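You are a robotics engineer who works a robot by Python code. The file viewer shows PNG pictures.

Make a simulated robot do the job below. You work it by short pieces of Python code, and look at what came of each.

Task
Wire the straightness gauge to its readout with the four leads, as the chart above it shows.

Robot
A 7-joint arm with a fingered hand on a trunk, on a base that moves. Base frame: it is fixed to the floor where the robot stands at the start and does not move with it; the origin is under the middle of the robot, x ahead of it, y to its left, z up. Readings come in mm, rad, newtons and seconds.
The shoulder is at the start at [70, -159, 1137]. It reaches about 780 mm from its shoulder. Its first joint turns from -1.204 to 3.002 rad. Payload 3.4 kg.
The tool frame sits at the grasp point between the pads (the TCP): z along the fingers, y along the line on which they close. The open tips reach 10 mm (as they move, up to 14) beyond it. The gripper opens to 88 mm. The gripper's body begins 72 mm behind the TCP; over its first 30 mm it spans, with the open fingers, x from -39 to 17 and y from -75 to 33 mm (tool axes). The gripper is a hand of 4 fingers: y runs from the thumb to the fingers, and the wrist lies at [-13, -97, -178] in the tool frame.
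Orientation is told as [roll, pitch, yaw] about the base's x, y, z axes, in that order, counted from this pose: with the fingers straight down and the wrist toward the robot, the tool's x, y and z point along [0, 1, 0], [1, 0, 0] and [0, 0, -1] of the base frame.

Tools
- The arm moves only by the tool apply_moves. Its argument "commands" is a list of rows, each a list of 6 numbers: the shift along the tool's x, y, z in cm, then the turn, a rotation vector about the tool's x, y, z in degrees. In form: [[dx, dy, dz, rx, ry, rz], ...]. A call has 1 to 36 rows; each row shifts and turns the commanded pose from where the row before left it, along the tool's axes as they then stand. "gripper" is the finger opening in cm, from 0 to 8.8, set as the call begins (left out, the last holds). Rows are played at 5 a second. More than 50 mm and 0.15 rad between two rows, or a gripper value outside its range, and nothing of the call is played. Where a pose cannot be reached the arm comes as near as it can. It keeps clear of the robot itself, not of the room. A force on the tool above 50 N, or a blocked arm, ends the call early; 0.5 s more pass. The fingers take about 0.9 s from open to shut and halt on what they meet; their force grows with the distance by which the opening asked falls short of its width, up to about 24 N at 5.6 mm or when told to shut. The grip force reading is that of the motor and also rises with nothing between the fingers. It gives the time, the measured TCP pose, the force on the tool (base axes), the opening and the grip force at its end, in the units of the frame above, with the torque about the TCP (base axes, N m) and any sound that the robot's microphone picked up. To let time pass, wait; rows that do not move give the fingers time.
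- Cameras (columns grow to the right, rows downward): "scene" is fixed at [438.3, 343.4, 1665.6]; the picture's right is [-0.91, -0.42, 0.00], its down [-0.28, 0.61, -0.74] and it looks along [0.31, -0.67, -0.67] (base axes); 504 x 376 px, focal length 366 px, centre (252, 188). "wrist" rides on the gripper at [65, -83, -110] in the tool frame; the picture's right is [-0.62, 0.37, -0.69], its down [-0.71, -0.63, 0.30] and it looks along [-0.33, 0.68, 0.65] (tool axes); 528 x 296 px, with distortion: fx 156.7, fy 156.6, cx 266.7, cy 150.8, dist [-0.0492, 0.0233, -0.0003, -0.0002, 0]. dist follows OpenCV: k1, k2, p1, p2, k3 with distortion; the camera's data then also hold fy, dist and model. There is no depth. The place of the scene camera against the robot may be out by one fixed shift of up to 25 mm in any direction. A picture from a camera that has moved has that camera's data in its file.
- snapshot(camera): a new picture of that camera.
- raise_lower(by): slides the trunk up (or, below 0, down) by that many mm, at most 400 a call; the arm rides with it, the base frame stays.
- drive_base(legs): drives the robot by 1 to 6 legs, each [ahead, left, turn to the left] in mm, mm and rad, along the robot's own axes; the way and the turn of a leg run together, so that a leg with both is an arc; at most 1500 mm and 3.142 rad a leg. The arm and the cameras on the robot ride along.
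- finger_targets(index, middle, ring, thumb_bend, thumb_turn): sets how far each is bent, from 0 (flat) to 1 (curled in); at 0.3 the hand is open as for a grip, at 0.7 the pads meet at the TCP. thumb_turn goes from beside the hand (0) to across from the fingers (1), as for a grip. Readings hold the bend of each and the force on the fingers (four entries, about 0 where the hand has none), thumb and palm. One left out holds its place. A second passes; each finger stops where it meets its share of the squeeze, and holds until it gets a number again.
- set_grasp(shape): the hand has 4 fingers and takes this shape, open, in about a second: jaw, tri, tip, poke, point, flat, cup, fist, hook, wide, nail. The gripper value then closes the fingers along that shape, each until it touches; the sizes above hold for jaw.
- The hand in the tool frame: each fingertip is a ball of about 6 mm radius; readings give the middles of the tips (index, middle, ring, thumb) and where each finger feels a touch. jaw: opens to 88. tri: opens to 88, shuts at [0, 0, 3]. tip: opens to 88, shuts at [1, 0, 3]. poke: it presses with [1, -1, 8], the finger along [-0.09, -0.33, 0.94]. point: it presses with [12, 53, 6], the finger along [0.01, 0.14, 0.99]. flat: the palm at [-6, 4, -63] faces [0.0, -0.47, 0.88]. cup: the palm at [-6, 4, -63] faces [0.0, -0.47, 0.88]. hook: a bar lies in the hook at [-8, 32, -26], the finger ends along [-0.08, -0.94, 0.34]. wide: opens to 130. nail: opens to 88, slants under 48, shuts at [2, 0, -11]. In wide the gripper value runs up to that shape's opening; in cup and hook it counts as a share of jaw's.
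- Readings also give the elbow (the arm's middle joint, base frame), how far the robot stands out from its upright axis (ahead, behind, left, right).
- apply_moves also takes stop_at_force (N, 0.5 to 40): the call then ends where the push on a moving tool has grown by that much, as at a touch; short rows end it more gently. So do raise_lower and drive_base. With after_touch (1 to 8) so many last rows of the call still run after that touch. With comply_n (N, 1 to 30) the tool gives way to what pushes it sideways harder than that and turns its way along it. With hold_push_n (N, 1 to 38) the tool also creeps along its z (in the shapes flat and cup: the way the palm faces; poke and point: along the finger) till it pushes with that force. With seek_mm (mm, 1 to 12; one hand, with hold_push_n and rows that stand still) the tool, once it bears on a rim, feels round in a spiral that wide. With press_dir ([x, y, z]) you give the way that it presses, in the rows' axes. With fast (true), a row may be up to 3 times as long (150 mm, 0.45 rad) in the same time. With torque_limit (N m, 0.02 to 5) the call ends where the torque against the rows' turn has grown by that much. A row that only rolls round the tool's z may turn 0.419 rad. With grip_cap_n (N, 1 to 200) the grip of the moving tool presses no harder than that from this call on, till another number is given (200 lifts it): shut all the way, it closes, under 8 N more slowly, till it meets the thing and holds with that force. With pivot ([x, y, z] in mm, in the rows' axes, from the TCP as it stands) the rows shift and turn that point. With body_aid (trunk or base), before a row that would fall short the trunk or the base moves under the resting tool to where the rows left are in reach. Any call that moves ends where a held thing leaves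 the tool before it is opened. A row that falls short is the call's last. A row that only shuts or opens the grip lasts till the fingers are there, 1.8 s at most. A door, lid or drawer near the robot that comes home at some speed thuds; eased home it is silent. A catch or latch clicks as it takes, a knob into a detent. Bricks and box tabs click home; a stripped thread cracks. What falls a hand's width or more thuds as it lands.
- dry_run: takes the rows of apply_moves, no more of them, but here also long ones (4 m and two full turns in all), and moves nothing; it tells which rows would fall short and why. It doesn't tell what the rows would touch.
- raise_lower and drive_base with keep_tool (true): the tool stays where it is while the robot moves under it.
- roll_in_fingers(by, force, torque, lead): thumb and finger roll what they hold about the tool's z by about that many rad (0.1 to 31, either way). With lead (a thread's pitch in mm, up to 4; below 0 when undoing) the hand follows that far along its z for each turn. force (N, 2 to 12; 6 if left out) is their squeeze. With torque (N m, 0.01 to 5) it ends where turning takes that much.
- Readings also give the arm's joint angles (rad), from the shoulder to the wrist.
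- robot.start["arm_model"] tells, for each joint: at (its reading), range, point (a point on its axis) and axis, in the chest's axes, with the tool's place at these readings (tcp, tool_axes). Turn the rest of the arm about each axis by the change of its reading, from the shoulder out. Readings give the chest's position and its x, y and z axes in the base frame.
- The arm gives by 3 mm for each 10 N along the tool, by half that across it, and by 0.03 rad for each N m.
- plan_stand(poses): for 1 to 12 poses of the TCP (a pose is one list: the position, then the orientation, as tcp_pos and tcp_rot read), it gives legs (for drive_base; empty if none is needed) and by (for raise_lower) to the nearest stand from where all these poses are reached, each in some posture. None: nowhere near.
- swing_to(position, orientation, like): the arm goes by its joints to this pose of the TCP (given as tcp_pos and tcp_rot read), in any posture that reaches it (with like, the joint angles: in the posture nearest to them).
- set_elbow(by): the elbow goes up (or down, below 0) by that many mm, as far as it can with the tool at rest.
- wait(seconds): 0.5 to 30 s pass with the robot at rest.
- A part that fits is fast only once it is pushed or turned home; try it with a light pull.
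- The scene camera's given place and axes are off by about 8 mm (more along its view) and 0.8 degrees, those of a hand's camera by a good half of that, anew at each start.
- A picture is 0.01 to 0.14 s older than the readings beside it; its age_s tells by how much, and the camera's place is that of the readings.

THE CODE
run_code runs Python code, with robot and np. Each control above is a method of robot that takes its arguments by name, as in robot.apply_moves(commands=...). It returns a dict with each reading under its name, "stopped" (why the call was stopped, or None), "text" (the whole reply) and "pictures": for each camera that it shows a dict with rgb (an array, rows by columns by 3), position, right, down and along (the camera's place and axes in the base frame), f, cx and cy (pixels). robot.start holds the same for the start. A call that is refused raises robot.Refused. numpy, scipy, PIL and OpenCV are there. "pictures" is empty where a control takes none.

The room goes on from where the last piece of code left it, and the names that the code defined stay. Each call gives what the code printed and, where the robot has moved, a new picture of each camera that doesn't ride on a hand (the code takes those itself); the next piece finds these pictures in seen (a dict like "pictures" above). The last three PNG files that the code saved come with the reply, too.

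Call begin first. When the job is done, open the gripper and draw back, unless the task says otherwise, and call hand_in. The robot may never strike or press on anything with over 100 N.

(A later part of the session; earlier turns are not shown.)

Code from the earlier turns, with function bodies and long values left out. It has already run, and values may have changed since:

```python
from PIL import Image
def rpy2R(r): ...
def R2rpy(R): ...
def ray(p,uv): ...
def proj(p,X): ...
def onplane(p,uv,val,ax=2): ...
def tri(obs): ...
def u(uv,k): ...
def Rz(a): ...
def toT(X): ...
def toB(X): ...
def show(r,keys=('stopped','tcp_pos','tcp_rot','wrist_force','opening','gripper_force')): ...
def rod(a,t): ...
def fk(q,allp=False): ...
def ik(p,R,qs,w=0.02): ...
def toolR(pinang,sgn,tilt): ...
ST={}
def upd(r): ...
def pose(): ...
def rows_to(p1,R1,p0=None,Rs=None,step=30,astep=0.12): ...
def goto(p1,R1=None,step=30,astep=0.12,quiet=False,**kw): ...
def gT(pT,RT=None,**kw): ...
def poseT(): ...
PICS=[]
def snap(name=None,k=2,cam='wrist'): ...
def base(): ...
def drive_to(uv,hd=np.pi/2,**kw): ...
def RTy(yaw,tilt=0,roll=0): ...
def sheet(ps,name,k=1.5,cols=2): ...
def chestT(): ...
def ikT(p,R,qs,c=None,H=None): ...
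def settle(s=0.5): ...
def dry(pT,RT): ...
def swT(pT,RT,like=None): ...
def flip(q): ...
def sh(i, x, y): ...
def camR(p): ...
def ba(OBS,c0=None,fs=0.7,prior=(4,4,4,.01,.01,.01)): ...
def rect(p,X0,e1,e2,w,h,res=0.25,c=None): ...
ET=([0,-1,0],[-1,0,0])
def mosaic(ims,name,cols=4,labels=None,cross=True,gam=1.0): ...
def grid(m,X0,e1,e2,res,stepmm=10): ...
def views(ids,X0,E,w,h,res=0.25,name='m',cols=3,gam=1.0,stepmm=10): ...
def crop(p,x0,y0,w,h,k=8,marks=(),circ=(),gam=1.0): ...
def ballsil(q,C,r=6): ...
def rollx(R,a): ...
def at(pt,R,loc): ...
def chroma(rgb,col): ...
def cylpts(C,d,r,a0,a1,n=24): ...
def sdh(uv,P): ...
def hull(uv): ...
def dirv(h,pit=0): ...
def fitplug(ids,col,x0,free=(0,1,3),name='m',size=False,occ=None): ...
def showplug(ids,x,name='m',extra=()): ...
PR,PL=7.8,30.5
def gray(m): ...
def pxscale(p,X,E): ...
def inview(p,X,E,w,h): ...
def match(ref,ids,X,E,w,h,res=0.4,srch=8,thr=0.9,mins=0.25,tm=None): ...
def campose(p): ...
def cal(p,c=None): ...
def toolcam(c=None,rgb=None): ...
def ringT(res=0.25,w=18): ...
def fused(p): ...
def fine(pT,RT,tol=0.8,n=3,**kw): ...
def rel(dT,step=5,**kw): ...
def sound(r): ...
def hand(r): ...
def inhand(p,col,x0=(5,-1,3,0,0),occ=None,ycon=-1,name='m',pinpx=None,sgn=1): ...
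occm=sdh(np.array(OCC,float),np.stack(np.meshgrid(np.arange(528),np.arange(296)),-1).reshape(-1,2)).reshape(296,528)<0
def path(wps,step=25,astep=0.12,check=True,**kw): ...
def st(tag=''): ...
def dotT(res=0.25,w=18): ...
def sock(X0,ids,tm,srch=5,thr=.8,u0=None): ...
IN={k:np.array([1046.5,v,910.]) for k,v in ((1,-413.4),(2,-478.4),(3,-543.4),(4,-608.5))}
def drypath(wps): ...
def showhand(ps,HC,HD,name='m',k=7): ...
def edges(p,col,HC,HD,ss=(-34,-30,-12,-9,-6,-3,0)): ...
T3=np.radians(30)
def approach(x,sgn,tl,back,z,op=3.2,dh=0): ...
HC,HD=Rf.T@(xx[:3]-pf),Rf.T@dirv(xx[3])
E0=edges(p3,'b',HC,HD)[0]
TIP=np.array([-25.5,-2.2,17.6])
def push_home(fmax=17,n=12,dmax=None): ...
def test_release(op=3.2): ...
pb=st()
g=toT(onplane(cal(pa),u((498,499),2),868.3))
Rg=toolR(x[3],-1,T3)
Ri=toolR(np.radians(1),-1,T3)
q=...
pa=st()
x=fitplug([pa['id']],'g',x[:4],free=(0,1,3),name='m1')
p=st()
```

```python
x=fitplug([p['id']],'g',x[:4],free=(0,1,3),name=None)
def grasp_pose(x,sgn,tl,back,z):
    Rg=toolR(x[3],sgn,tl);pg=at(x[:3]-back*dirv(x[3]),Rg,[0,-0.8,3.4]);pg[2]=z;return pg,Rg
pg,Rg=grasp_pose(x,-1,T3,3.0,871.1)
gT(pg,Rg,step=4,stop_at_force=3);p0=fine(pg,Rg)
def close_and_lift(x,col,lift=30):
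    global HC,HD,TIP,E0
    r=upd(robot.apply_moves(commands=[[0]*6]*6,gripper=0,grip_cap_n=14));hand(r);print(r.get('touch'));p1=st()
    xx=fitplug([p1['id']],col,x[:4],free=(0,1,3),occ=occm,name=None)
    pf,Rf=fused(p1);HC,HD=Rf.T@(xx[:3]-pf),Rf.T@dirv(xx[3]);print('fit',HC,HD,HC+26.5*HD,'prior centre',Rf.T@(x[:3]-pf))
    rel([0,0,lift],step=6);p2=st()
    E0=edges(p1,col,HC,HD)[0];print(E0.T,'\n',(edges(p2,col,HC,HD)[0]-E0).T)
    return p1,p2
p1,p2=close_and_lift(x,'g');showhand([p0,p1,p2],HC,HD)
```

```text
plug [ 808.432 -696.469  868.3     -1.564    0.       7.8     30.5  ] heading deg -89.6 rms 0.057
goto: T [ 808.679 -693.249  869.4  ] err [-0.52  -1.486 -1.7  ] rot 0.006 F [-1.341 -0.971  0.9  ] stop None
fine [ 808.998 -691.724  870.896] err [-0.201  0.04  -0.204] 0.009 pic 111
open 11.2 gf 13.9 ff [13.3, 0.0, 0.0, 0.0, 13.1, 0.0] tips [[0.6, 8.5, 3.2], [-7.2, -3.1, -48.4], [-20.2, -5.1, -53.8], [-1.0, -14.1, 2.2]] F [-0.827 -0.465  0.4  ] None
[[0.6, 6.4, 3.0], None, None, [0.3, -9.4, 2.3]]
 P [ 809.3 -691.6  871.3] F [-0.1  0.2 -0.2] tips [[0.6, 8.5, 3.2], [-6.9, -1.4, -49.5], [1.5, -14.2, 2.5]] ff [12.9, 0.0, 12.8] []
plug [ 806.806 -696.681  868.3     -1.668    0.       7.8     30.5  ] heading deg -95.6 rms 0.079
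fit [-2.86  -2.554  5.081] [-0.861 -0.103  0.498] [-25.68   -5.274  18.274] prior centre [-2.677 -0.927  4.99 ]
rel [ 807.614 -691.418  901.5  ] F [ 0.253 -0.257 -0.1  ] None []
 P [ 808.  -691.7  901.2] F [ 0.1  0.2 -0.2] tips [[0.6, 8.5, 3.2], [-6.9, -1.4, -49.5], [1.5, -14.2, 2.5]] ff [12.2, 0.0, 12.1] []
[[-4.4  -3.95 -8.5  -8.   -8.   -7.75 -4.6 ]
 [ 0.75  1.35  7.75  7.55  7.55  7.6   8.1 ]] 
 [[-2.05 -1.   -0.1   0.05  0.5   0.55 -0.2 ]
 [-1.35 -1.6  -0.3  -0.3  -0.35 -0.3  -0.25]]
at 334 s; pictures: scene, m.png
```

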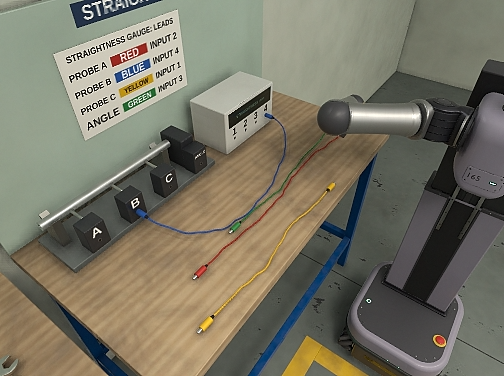

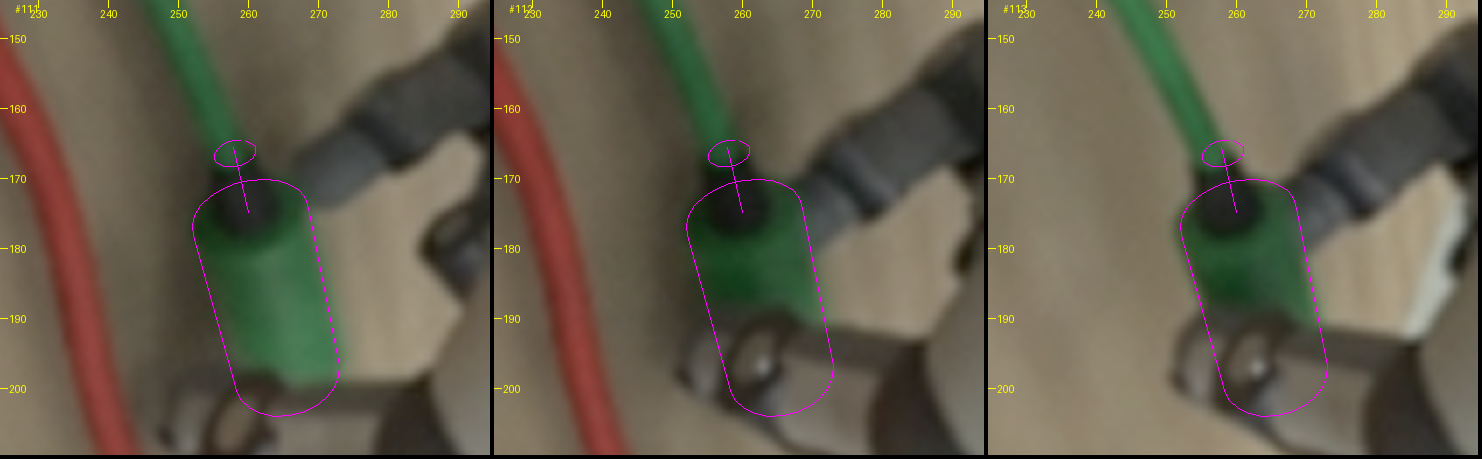

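```python
TIP=np.array([-25.6,-4.4,18.0]);Ri=toolR(np.radians(4),-1,T3)
IN[3]=np.array([1046.3,-543.4,910.3])
r=path([([815,-680,935],Rg),([860,-620,945],toolR(np.radians(-50),-1,T3)),([925,-550,935],toolR(np.radians(-10),-1,T3)),(at(IN[3]-[60,0,-5],Ri,TIP),Ri)],step=15)
p3=st();Image.fromarray(p3['rgb']).resize((1584,888),Image.BICUBIC).save('w.png')
sock(IN[3],[p3['id']],dotT());print((edges(p3,'g',HC,HD)[0]-E0).T);showhand([p1,p2,p3],HC,HD)
```

```text
path [ 955.65  -539.832  917.8  ] err [ 0.751  1.353 -0.288] 0.005 F [ 0.514  0.506 -0.9  ] q [1.646, 1.045, -1.396, 1.536, 2.225, -1.742, -2.857] elbow [ 705.259 -418.13  1147.   ] None
 P [ 955.4 -539.5  918.2] F [ 0.1 -0.2 -0.2] tips [[0.9, 7.9, 3.0], [-6.9, -1.4, -49.5], [1.5, -14.2, 2.5]] ff [12.2, 0.0, 12.2] []
    114 [1046.3   -542.966  910.097] scale 0.73
[[-2.55 -1.65  0.    0.1   0.7   1.1   1.2 ]
 [-1.2  -1.75  0.4   0.15 -0.5  -0.75 -0.9 ]]
at 339 s; pictures: scene, w.png, m.png
```

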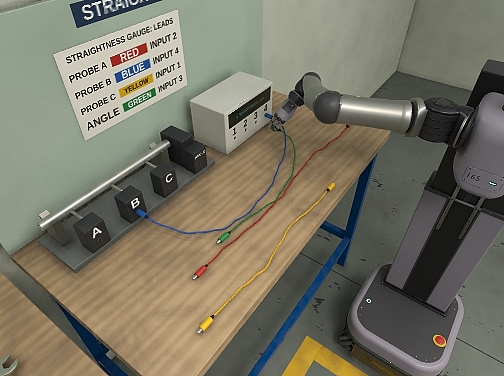

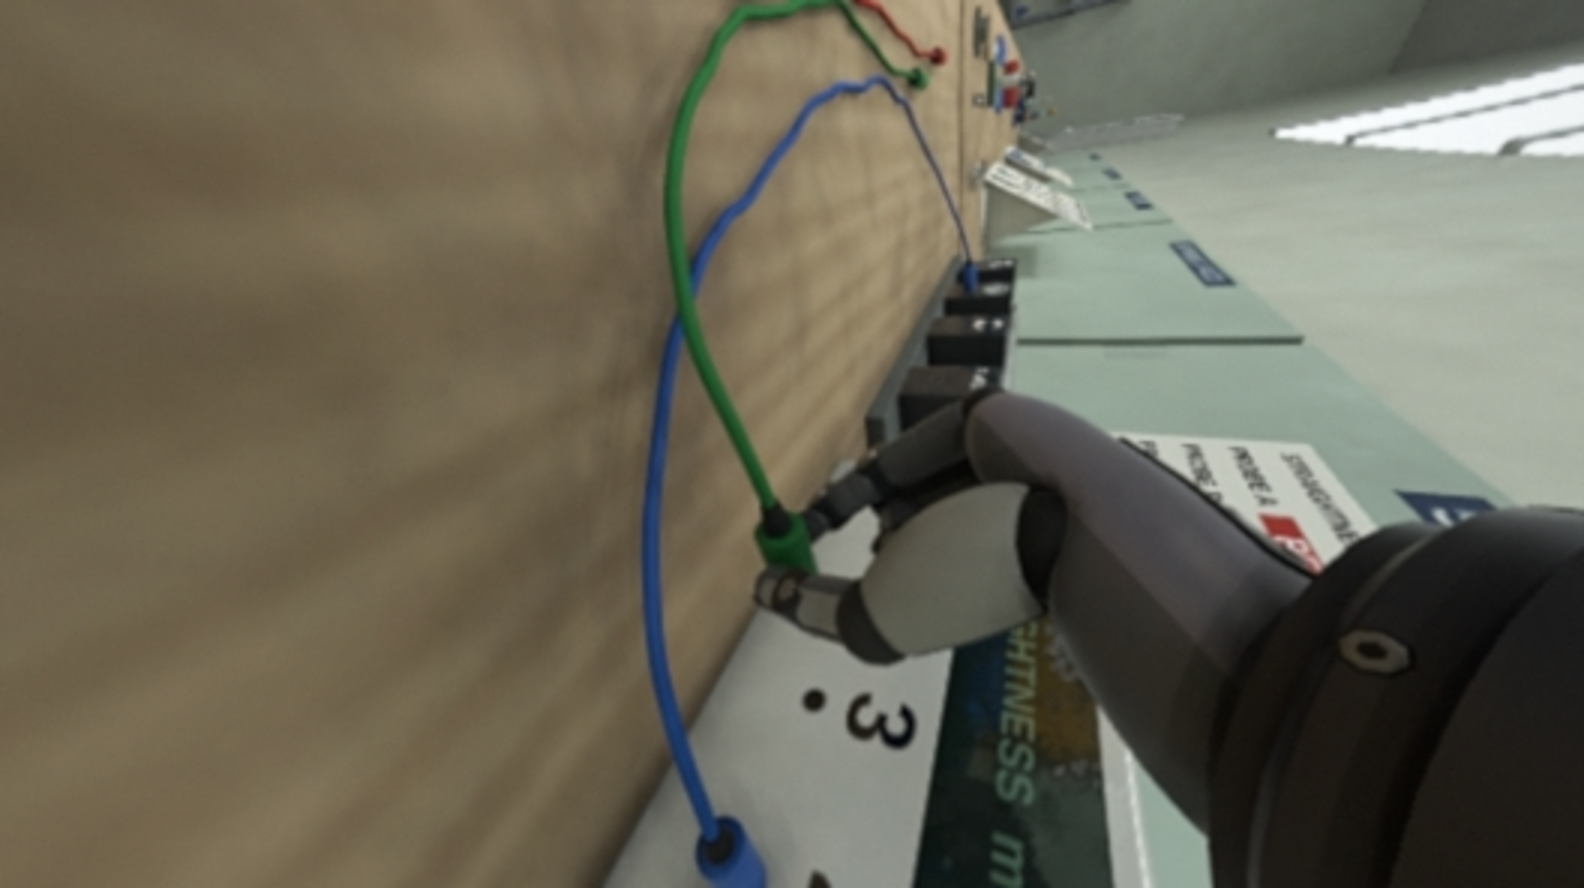

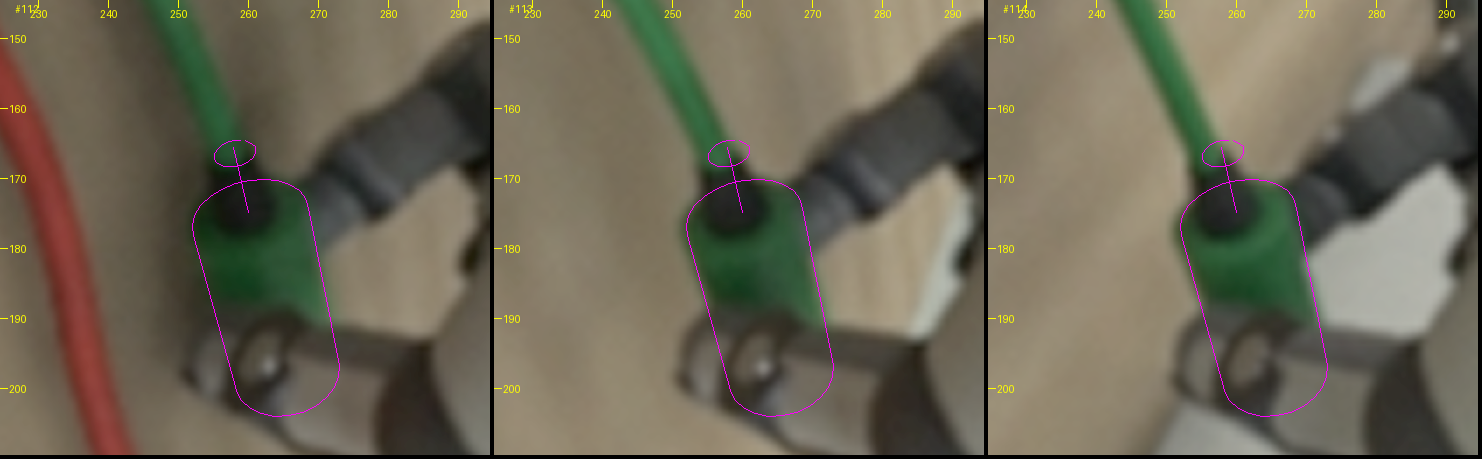

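```python
def first_contact(S,Ri,TIP,col):
    r=path([(at(S-[18,0,0],Ri,TIP),Ri)],step=10,stop_at_force=4)
    p=fine(at(S-[7,0,0],Ri,TIP),Ri,tol=0.7,n=3);print(ST['joint angles'],'face at',at(S,Ri,TIP))
    ps=[p]
    r=rel([14,0,0],step=1,stop_at_force=2.5);p=st();ps.append(p)
    for i in range(3):
        F=toT(ST['mean force']);lat=np.clip(F*0.3,-.5,.5)*(np.abs(F)>1.0);lat[0]=1.5
        r=rel(lat,step=0.85,stop_at_force=5);p=st()
        if r['stopped'] or toT(ST['mean force'])[0]<-6: break
    ps.append(p);print('depth',(fused(p)[0]+fused(p)[1]@TIP-S));showhand(ps,HC,HD)
TIP=np.array([-25.9,-3.3,17.4]);Ri=toolR(np.radians(2),-1,T3)
first_contact(IN[3]+[0,0.3,0],Ri,TIP,'g')
```

```text
path [ 997.506 -541.965  910.3  ] err [ 0.432 -1.077 -2.119] 0.004 F [ 0.238  0.351 -0.9  ] q [1.648, 1.143, -1.363, 1.311, 2.225, -1.616, -2.74] elbow [ 716.613 -439.572 1146.   ] None
fine [1008.302 -541.997  912.656] err [ 0.229 -1.108  0.237] 0.007 pic 117
[1.644, 1.169, -1.367, 1.246, 2.222, -1.597, -2.716] face at [1015.074 -540.888  912.419]
rel [1019.34  -541.126  913.5  ] F [ 0.193 -0.472 -0.6  ] stopped in row 13: the force on the tool changed by as much as was asked; the commanded pose now lies on the r []
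 P [1018.8 -541.3  914. ] F [ 0.3 -0.5 -0.7] tips [[1.8, 8.4, 3.1], [-6.9, -1.4, -49.5], [1.5, -14.2, 2.5]] ff [11.6, 0.0, 11.8] []
rel [1020.723 -542.49   912.7  ] F [-3.679 -1.522 -0.6  ] None []
 P [1020.4 -541.5  913.3] F [-3.4  0.1 -0.5] tips [[2.4, 8.4, 3.9], [-6.9, -1.4, -49.5], [0.5, -13.2, 2.1]] ff [12.8, 0.0, 12.7] []
rel [1021.214 -542.396  912.9  ] F [-4.842  0.291 -0.1  ] None []
 P [1020.2 -541.3  914. ] F [-4.5  0.1 -0.5] tips [[2.4, 8.4, 3.9], [-6.9, -1.4, -49.5], [1.6, -13.4, 2.0]] ff [13.0, 0.0, 12.7] []
rel [1022.774 -540.975  913.4  ] F [-3.286 -1.447 -0.7  ] None []
 P [1022.1 -540.8  913.6] F [-3.9 -0.2 -0.5] tips [[2.4, 8.4, 3.9], [-6.9, -1.4, -49.5], [1.6, -14.3, 2.1]] ff [12.7, 0.1, 12.7] []
depth [7.004 0.203 1.235]
at 353 s; pictures: scene, m.png
```

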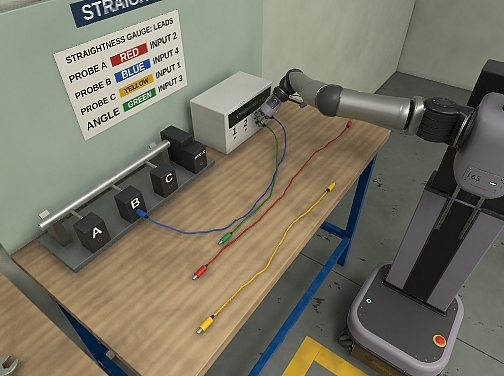

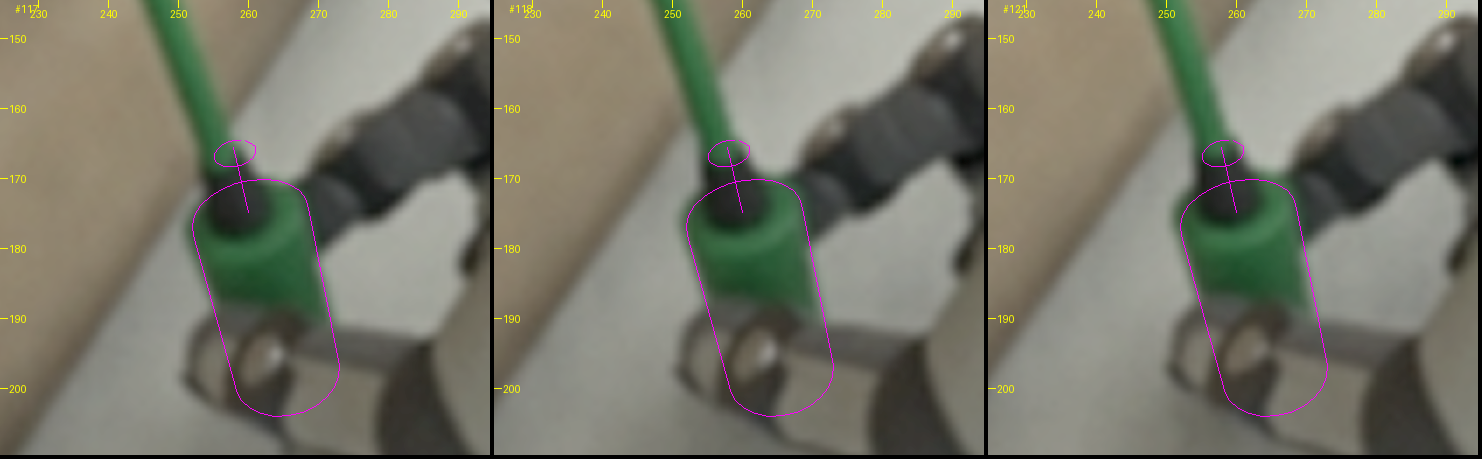

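```python
sn,ps=push_home()
if sn:
    test_release(3.0)
    r=path([([965,-590,975],toolR(np.radians(-75),-1,0))],step=15);p=st();Image.fromarray(p['rgb']).resize((1584,888),Image.BICUBIC).save('w.png')
    showplug([p['id']],[1031,-543.3,910.3,0,0,PR,PL])
else: showhand(ps[-3:],HC,HD)
```

```text
rel [1023.302 -541.077  913.2  ] F [-4.665  0.427 -0.8  ] None []
 P [1022.2 -541.   914. ] F [-5.   0.2 -0.6] tips [[2.4, 8.4, 3.9], [-6.9, -1.4, -49.5], [2.0, -12.6, 2.3]] ff [13.1, 0.1, 12.5] []
rel [1025.006 -541.463  913.2  ] F [-6.066 -0.759 -0.4  ] None []
 P [1024.7 -541.5  913.7] F [-5.  -0.3 -0.3] tips [[3.0, 8.6, 2.5], [-6.9, -1.4, -49.5], [2.0, -13.8, 1.5]] ff [13.1, 0.0, 13.4] []
rel [1024.122 -541.633  913.5  ] F [-6.651 -0.363 -0.4  ] None []
 P [1023.9 -541.8  913.1] F [-6.4 -0.8  0.2] tips [[3.0, 8.6, 2.5], [-6.9, -1.4, -49.5], [2.0, -13.8, 1.5]] ff [13.8, 0.0, 14.2] []
rel [1025.912 -540.881  914.1  ] F [-9.068 -1.031  0.1  ] None []
 P [1025.4 -540.7  913.8] F [-9.3 -0.1 -0. ] tips [[3.0, 8.6, 2.5], [-6.9, -1.4, -49.5], [3.5, -14.4, 1.4]] ff [14.1, 0.1, 14.2] []
rel [1026.384 -540.688  914.7  ] F [-10.473  -0.079  -0.6  ] None []
 P [1026.  -540.2  914. ] F [-10.1  -0.3   0. ] tips [[2.7, 9.3, 3.4], [-6.9, -1.4, -49.5], [4.6, -14.4, 2.5]] ff [14.2, 0.0, 14.2] []
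rel [1027.884 -542.131  913.9  ] F [-11.78    0.891  -0.4  ] None []
 P [1027.5 -541.   913.8] F [-11.3   0.4   0.6] tips [[4.0, 8.5, 3.3], [-6.9, -1.4, -49.5], [4.6, -14.4, 2.5]] ff [14.3, 0.0, 14.1] []
rel [1030.327 -540.541  913.7  ] F [-8.604  0.789  1.   ] None ['heard: snap']
 P [1030.3 -540.4  913.9] F [-8.7  0.8  0.4] tips [[4.0, 8.5, 3.3], [-6.9, -1.4, -49.5], [4.6, -14.4, 2.5]] ff [14.2, 0.0, 13.8] []
snap True touch [[4.6, 5.9, 2.7], None, None, [2.8, -9.5, 2.2]] [14.2, 0.0, 0.0, 0.1, 13.8, 0.0]
rel [1032.439 -541.459  914.9  ] F [-10.485   1.039  -1.   ] None []
seat P [1032.1 -540.5  914.5] F [-10.    0.3   0.1] tips [[4.0, 8.5, 3.3], [-6.9, -1.4, -49.5], [4.6, -14.2, 2.1]] ff [13.9, 0.0, 13.3] []
rel [1032.046 -541.534  914.8  ] F [-6.704  0.442  0.7  ] None []
 P [1030.9 -541.2  914.5] F [-6.4  0.8  0.4] tips [[2.7, 9.2, 3.0], [-6.9, -1.4, -49.5], [3.4, -13.7, 2.0]] ff [14.0, 0.0, 13.1] []
rel [1029.523 -540.594  912.6  ] F [-2.92   0.355  1.7  ] None []
 P [1029.2 -540.5  913.1] F [-1.6  0.1  2. ] tips [[2.6, 8.4, 3.3], [-6.9, -1.4, -49.5], [2.0, -14.4, 1.7]] ff [13.0, 0.0, 13.3] []
rel [1029.191 -540.454  912.6  ] F [-1.786 -0.242  1.2  ] None []
 P [1028.8 -540.5  913.2] F [0.1 0.2 0.4] tips [[2.5, 9.5, 3.5], [-6.9, -1.4, -49.5], [2.0, -14.4, 1.7]] ff [13.0, 0.1, 12.8] []
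rel [1029.972 -540.813  913.6  ] F [ 1.137 -0.087  0.6  ] None []
 P [1029.2 -541.   913.9] F [ 1.3 -0.7  0.8] tips [[2.7, 8.7, 4.0], [-6.9, -1.4, -49.5], [2.0, -14.4, 1.7]] ff [12.7, 0.0, 12.9] []
rel [1029.599 -540.987  913.3  ] F [3.55  0.072 1.7  ] None []
 P [1028.8 -541.2  913.7] F [ 3.8 -0.1  0.9] tips [[2.6, 9.2, 2.4], [-6.9, -1.4, -49.5], [0.6, -13.7, 2.8]] ff [13.1, 0.0, 13.2] []
rel [1029.716 -541.066  913.4  ] F [2.591 0.295 0.5  ] None []
neutral P [1029.2 -541.2  913.7] F [ 2.6 -0.1  1.3] tips [[2.6, 9.2, 2.4], [-6.9, -1.4, -49.5], [2.4, -13.2, 2.8]] ff [13.3, 0.0, 13.2] []
open 29.6 gf 0.1 ff [0.0, 0.1, 0.0, 0.0, 0.0, 0.0] tips [[0.6, 21.1, 4.1], [-7.9, -3.3, -40.5], [-21.5, -6.3, -47.0], [0.1, -21.7, 1.9]] F [ 0.193 -0.472 -0.4  ] None
[]
rel [1025.187 -540.817  917.8  ] F [-0.234  0.159 -0.3  ] None []
rel [1013.006 -541.021  964.   ] F [-0.178 -0.136 -0.2  ] None []
held True
path [ 962.626 -590.934  975.5  ] err [-2.374 -0.934  0.5  ] 0.007 F [-0.669 -0.23  -0.4  ] q [1.791, 0.93, -1.689, 1.651, 2.082, -1.337, -1.379] elbow [ 694.064 -393.807 1169.   ] None
 P [ 963.3 -590.3  975.5] F [-0.3  0.4  0.1] tips [[0.6, 21.1, 4.1], [-7.9, -3.3, -40.5], [0.1, -21.7, 1.9]] ff [0.0, 0.0, 0.1] []
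at 382 s; pictures: scene, w.png, m.png
```

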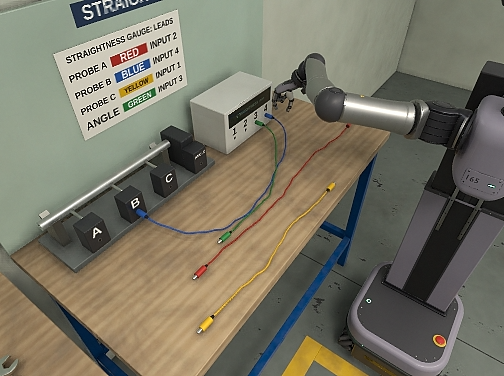

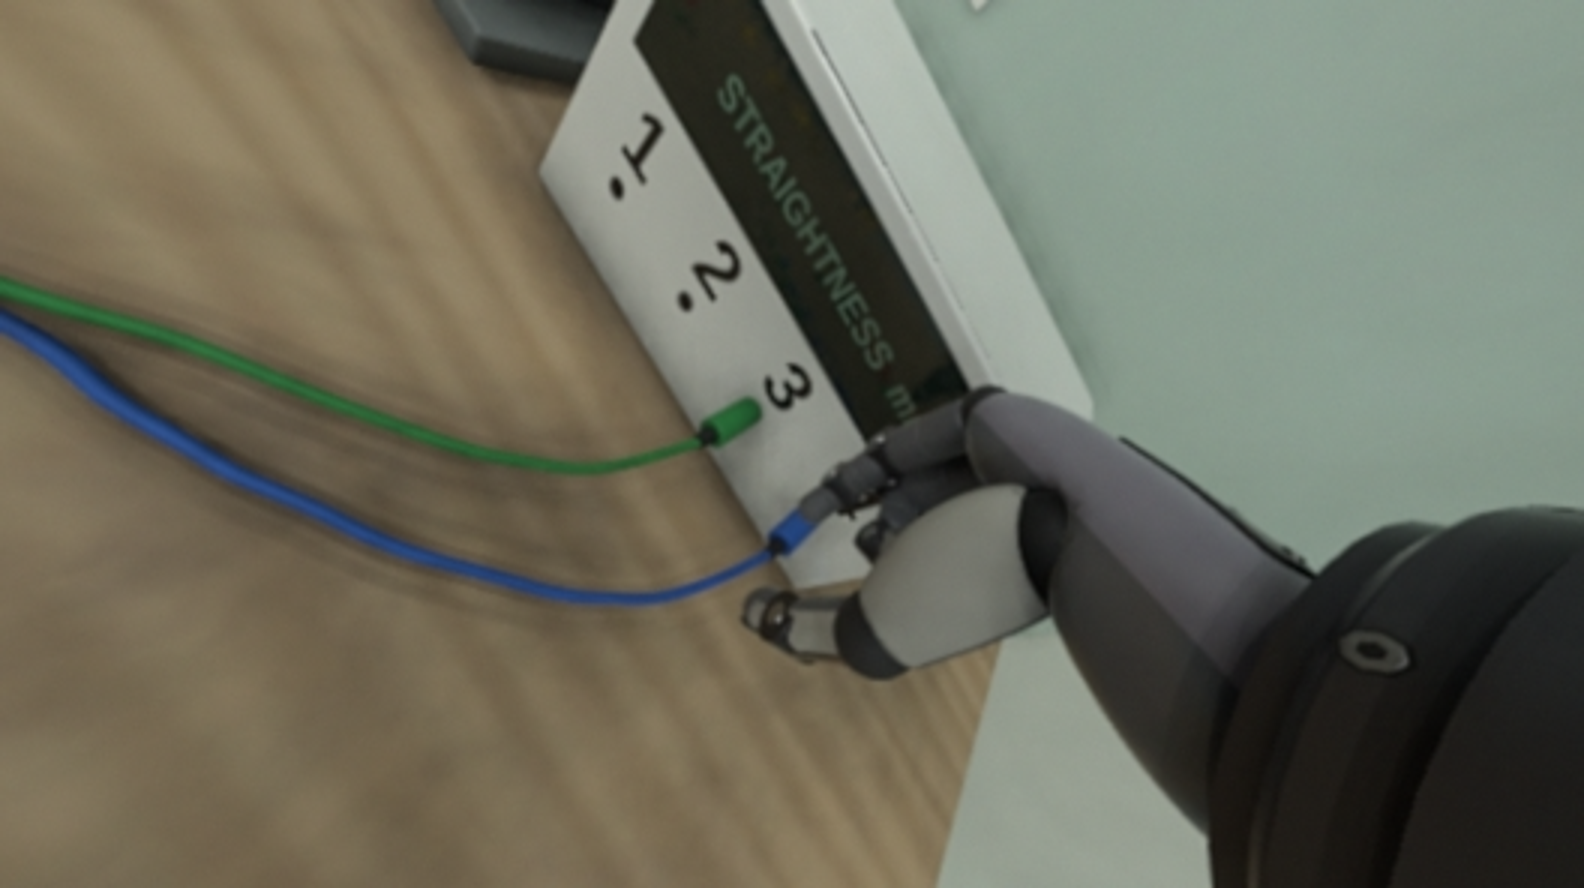

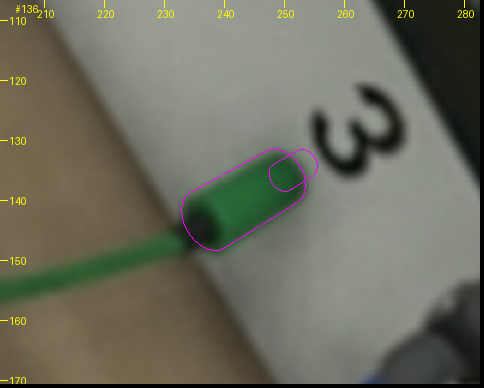

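```python
r=path([([890,-520,1010],toolR(np.radians(90),1,0))])
upd(robot.set_grasp(shape='tri'))
drive_to([335,-300])
r=path([([950,-300,965],toolR(np.radians(70),1,np.radians(25)))],gripper=3.2);pa=st()
r=path([([960,-230,955],toolR(np.radians(35),1,np.radians(25)))]);pb=st()
r=path([([840,-110,930],toolR(np.radians(90),1,0))]);pc=st()
r=path([([820,-100,915],toolR(np.radians(60),1,0))]);pd=st()
sheet([pa,pb,pc,pd],'w')
SN=sock([1046.5,-252,910],[pa['id'],pb['id'],pc['id'],10],ringT(),srch=10,thr=.6)
```

```text
path [ 890.61  -519.346 1007.5  ] err [ 0.61   0.654 -2.5  ] 0.004 F [-0.17   0.884 -0.9  ] q [1.712, 0.494, -1.724, 2.054, 1.979, -1.251, -1.082] elbow [ 606.442 -300.374 1176.9  ] None
base (array([ 336.288, -299.886]), 1.557) tcp [ 934.272 -218.995 1008.7  ] stop None
path [ 949.32  -300.419  964.2  ] err [-0.68  -0.419 -0.8  ] 0.004 F [-0.181 -0.646 -0.5  ] q [1.93, 0.864, -1.646, 2.019, 2.239, -1.3, -1.042] elbow [ 730.969  -84.266 1200.7  ] None
 P [ 949.8 -300.7  963.7] F [-0.1  0.   0. ] tips [[7.1, 21.9, 2.8], [-6.8, 22.2, 2.9], [0.3, -22.8, 3.2]] ff [0.1, 0.0, 0.0] []
path [ 960.99  -228.724  954.8  ] err [ 0.99   1.276 -0.2  ] 0.002 F [ 0.076 -0.393 -0.9  ] q [1.972, 0.445, -1.44, 2.072, 2.025, -0.511, -0.243] elbow [ 641.454   -8.    1228.   ] None
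 P [ 961.3 -228.2  954.5] F [-0.   0.2 -0.1] tips [[7.1, 21.9, 2.8], [-6.8, 22.2, 2.9], [0.3, -22.8, 3.2]] ff [0.0, 0.1, 0.0] []
path [ 841.252 -110.205  932.   ] err [ 1.252 -0.205  2.   ] 0.010 F [-0.227  1.178  0.1  ] q [1.742, -0.037, -1.384, 2.363, 2.138, -0.902, -1.005] elbow [ 514.616   44.185 1181.   ] None
 P [ 840.8 -110.7  932. ] F [-0.3 -0.   0. ] tips [[7.1, 21.9, 2.8], [-6.8, 22.2, 2.9], [0.3, -22.8, 3.2]] ff [0.1, 0.0, 0.0] []
path [ 819.35  -101.689  915.8  ] err [-0.65  -1.689  0.8  ] 0.009 F [0.023 0.412 0.4  ] q [1.803, -0.173, -1.243, 2.278, 1.543, -0.553, 0.044] elbow [ 476.099   41.665 1196.9  ] None
 P [ 819.3 -100.8  915.3] F [-0.  -0.1 -0.4] tips [[7.1, 21.9, 2.8], [-6.8, 22.2, 2.9], [0.3, -22.8, 3.2]] ff [0.0, 0.1, 0.0] []
at 397 s; pictures: scene, w.png
```

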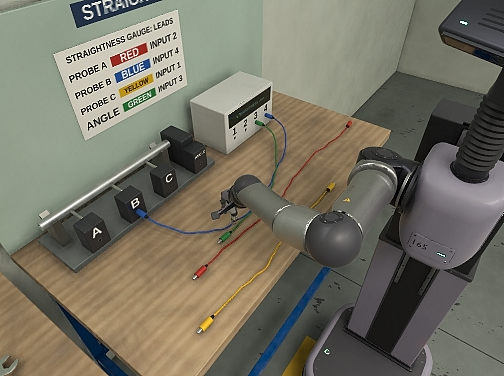

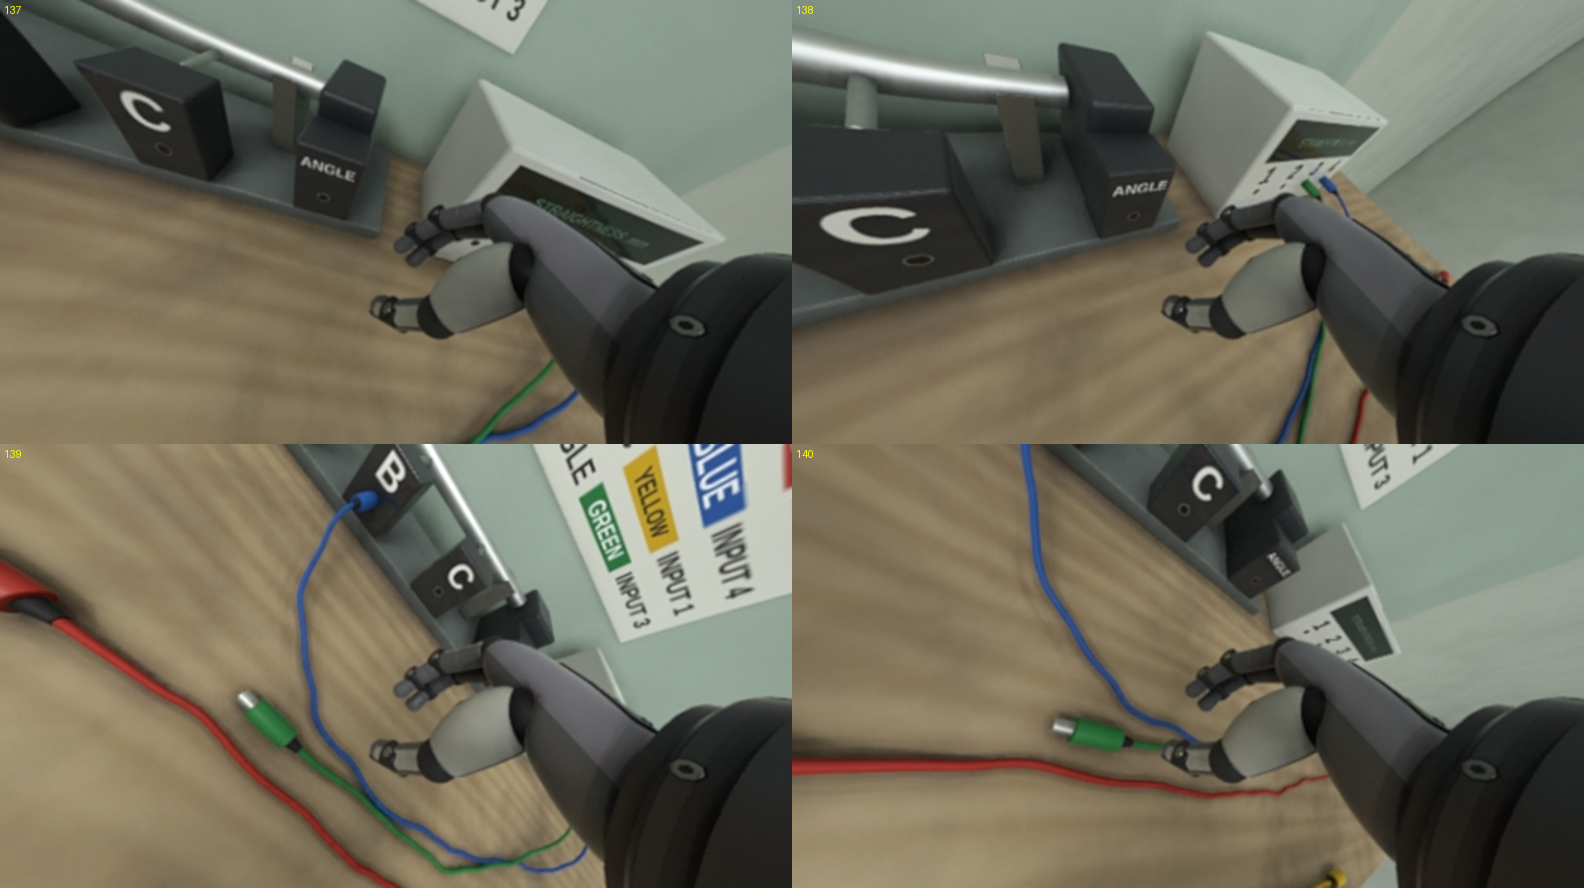

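```python
X,res=tri([(cal(PICS[i]),sh(i,*xy)) for i,xy in {137:(323,197),138:(1133,216),140:(1256,580),10:(1140,1103)}.items()]);print(toT(X),res)
SN=sock(toT(X),[137,138,140,10,56],ringT(),srch=5,thr=.6)
SC=sock([1046.5,-93.5,910],[137,138,139,140,9,10],ringT(),srch=5,thr=.6)
g=toT(onplane(cal(pc),sh(0,271,722),868.3))
x=fitplug([139,140],'g',[*g,np.radians(85)],free=(0,1,3),name='m1')
views([139,140],[x[0],x[1],863],ET,140,130)
```

```text
[1045.976 -233.045  910.081] [array([-0.3, -0.2]), array([ 0.4, -0.4]), array([-0.2,  0.3]), array([-0.1, -0.1])]
    137 [1045.976 -233.431  909.511] scale 0.45
    138 [1045.976 -232.98   909.372] scale 0.38
    140 [1045.976 -232.312  909.308] scale 0.34
    10 [1045.976 -233.226  910.469] scale 0.44
    56 [1045.976 -234.133  911.285] scale 0.45
tri [1046.886 -233.25   909.13 ] [ 0.  -0.3 -0.1 -0.4  0.1 -0.  -0.1  0.1 -0.4  0.5]
    137 [1046.5    -93.26   908.983] scale 0.45
    138 [1046.5    -92.87   908.177] scale 0.61
    139 [1046.5    -93.036  910.632] scale 0.49
    140 [1046.5    -92.703  909.796] scale 0.61
    9 [1046.5    -93.895  910.266] scale 0.49
    10 [1046.5    -92.936  909.612] scale 0.48
tri [1046.198  -93.296  909.949] [-0.4 -0.5 -0.3 -0.8 -0.2  0.4  0.3  0.3 -0.5  0.3  0.1  0. ]
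plug [809.567 -61.531 868.3     1.499   0.      7.8    30.5  ] heading deg 85.9 rms 0.079
at 397 s; pictures: m1.png, m.png
```

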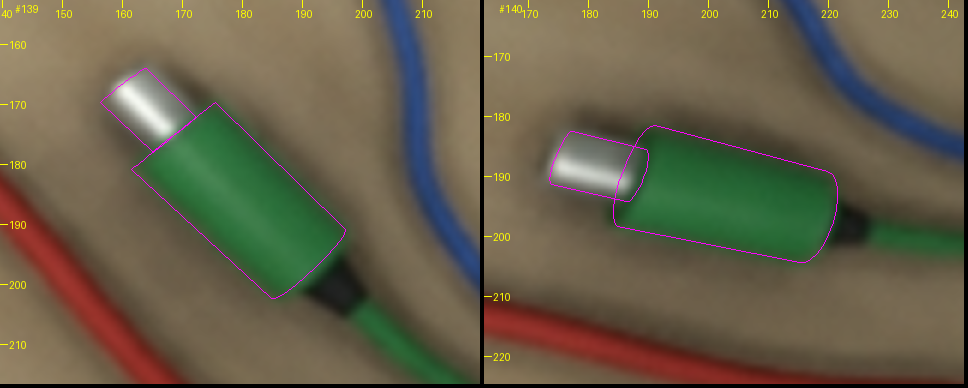

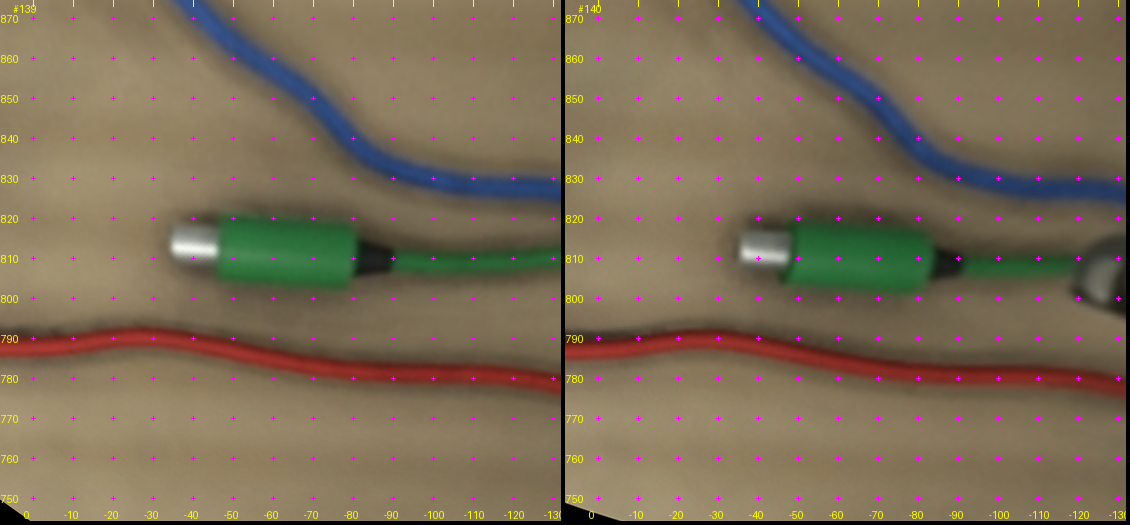

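```python
SN=np.array([1046.3,-233.2,909.8]);SC=np.array([1046.3,-93.2,909.8])
pg,Rg=grasp_pose(x,1,0,1.5,871.7)
off=Rg[:,1]*3.2
r=path([(pg+off+[0,0,25],Rg)],gripper=2.8);p=fine(pg+off+[0,0,15],Rg)
x=fitplug([p['id']],'g',x[:4],free=(0,1,3),name=None);pg,Rg=grasp_pose(x,1,0,1.5,871.7)
r=gT(pg+off,Rg,step=3,stop_at_force=2.5)
p0=fine(pg,Rg)
x=fitplug([p0['id']],'g',x[:4],free=(0,1,3));pf,Rf=fused(p0);print(Rf.T@(x[:3]-pf),Rf.T@dirv(x[3]))
```

```text
path [813.28  -63.243 895.7  ] err [-0.169  0.072 -1.   ] 0.010 F [-0.378 -0.684  0.7  ] q [1.724, -0.211, -1.218, 2.32, 2.119, -0.693, -0.735] elbow [ 463.208   46.213 1172.5  ] None
fine [813.853 -63.881 887.33 ] err [ 0.405 -0.566  0.63 ] 0.004 pic 143
plug [810.067 -62.404 868.3     1.552   0.      7.8    30.5  ] heading deg 88.9 rms 0.211
goto: T [813.657 -62.559 872.5  ] err [-0.374  1.59   0.8  ] rot 0.007 F [-0.94   0.125 -0.5  ] stop None
fine [811.058 -63.495 871.665] err [ 0.219  0.424 -0.035] 0.008 pic 146
plug [810.499 -62.312 868.3     1.506   0.      7.8    30.5  ] heading deg 86.3 rms 0.100
[ 1.148 -0.585  3.373] [0.999 0.042 0.007]
at 406 s; pictures: scene, m.png
```

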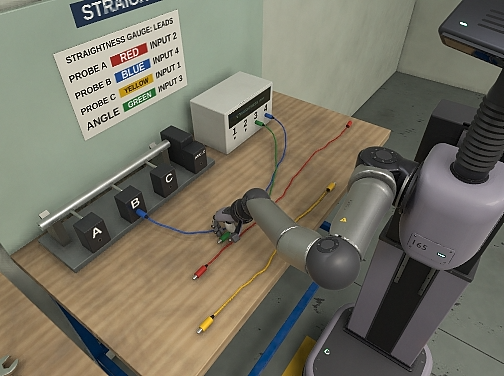

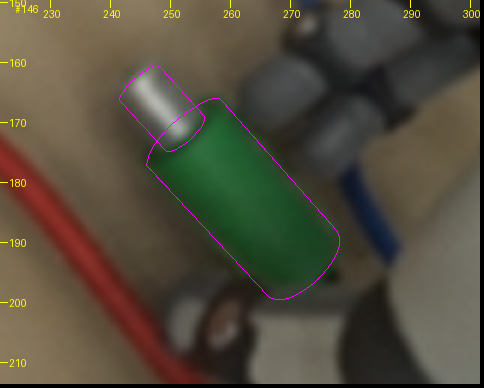

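```python
p1,p2=close_and_lift(x,'g',lift=40)
def showhandL(ps,HC,HD,name='m',k=8):
    q=toolcam()
    mosaic([crop(p,225,145,60,60,k,circ=[hull(proj(q,cylpts(HC,HD,PR,-PL/2,PL/2))),hull(proj(q,cylpts(HC,HD,4.3,PL/2,PL/2+11.5)))],gam=.8) for p in ps],name,3,['      #%d'%p['id'] for p in ps],cross=False)
showhandL([p0,p1,p2],HC,HD)
Ri=toolR(0,1,0)
drypath([([830,-110,940],toolR(np.radians(65),1,0)),([870,-200,940],toolR(np.radians(25),1,0)),([940,-233,920],Ri),([1031,-233,913],Ri)])
```

```text
open 8.1 gf 13.8 ff [8.1, 5.8, 0.2, 0.1, 13.7, 0.1] tips [[8.0, 10.0, 4.1], [-7.0, 11.3, 3.2], [-21.7, -5.5, -50.8], [-1.2, -13.2, 1.9]] F [1.16  0.325 1.7  ] None
[[8.0, 5.2, 4.5], [-7.2, 7.3, 3.1], None, [-1.4, -8.5, 3.1]]
 P [811.3 -63.8 871.7] F [0.2 0.  0.5] tips [[8.0, 10.0, 4.1], [-7.4, 9.5, 2.9], [-1.2, -13.2, 1.9]] ff [8.1, 5.8, 13.7] []
plug [809.159 -63.516 868.3     1.599   0.      7.8    30.5  ] heading deg 91.6 rms 0.051
fit [ 0.244 -2.199  3.381] [ 0.999 -0.05   0.007] [26.71  -3.523  3.557] prior centre [ 1.477 -0.886  3.391]
rel [810.462 -65.007 910.1  ] F [-0.431  0.121 -0.6  ] None []
 P [811.1 -65.1 910.9] F [ 0.1 -0.1  0.3] tips [[8.0, 10.0, 4.1], [-7.4, 9.5, 2.9], [0.2, -13.8, 2.9]] ff [8.5, 5.5, 13.9] []
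[[-7.6  -9.55  1.5   0.4  -0.95 -3.25 -6.  ]
 [12.95 10.75  8.55  8.1   7.9   7.8   7.95]] 
 [[ 4.25  0.15 -0.35 -0.3   0.35  0.1   0.4 ]
 [-7.65  2.2  -0.75 -0.55 -0.3  -0.05 -0.25]]
9 every row is in reach
at 411 s; pictures: scene, m.png
```

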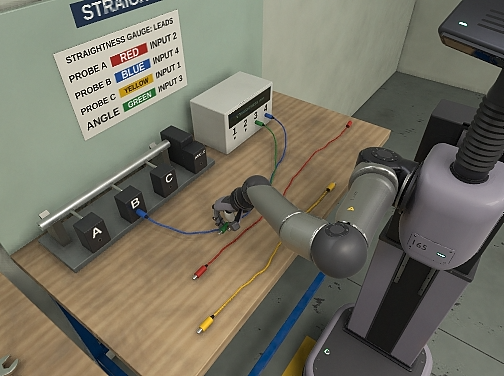

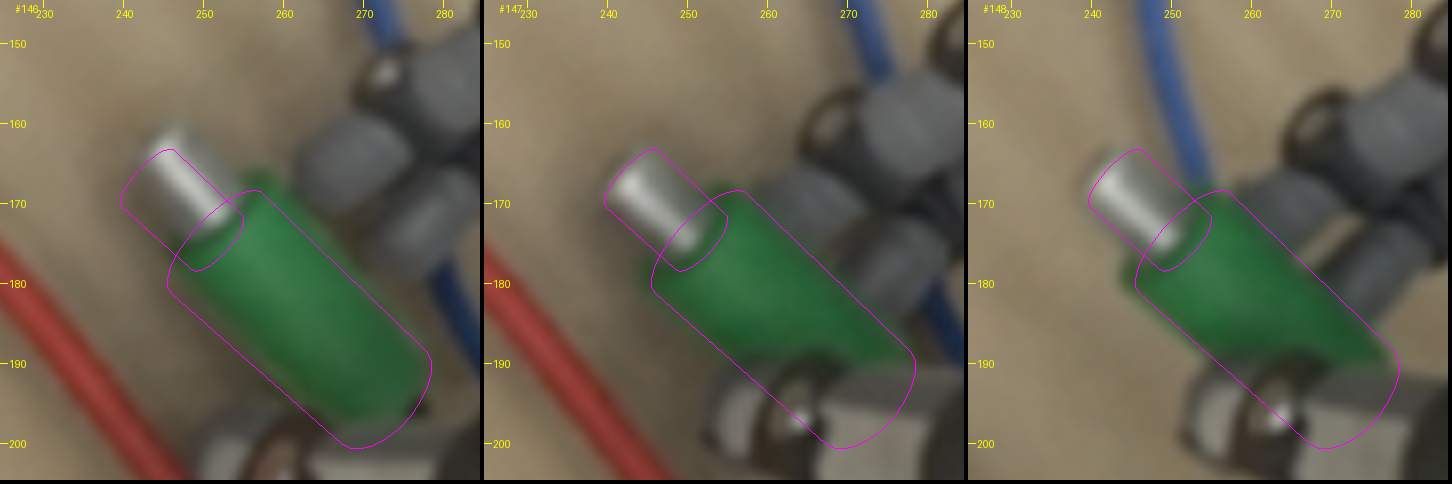

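```python
TIP=np.array([27,-3.5,3.8]);Ri=toolR(np.radians(-2.5),1,0)
r=path([([830,-110,940],toolR(np.radians(65),1,0)),([870,-200,940],toolR(np.radians(25),1,0)),(at(SN-[75,0,-5],Ri,TIP),Ri)],step=15)
p3=st();Image.fromarray(p3['rgb']).resize((1584,888),Image.BICUBIC).save('w.png')
showhandL([p1,p2,p3],HC,HD)
```

```text
path [ 944.591 -237.174  920.8  ] err [ 0.418 -1.655  2.2  ] 0.011 F [-0.374 -0.174  0.1  ] q [1.506, 0.564, -1.466, 1.539, 1.018, -1.213, 1.21] elbow [ 668.818   -9.967 1123.9  ] None
 P [ 944.2 -237.1  920.4] F [ 0.3 -0.2 -0.2] tips [[7.7, 8.1, 4.0], [-7.8, 9.2, 2.1], [-1.5, -13.6, 3.4]] ff [8.9, 5.3, 14.4] []
at 416 s; pictures: scene, w.png, m.png
```

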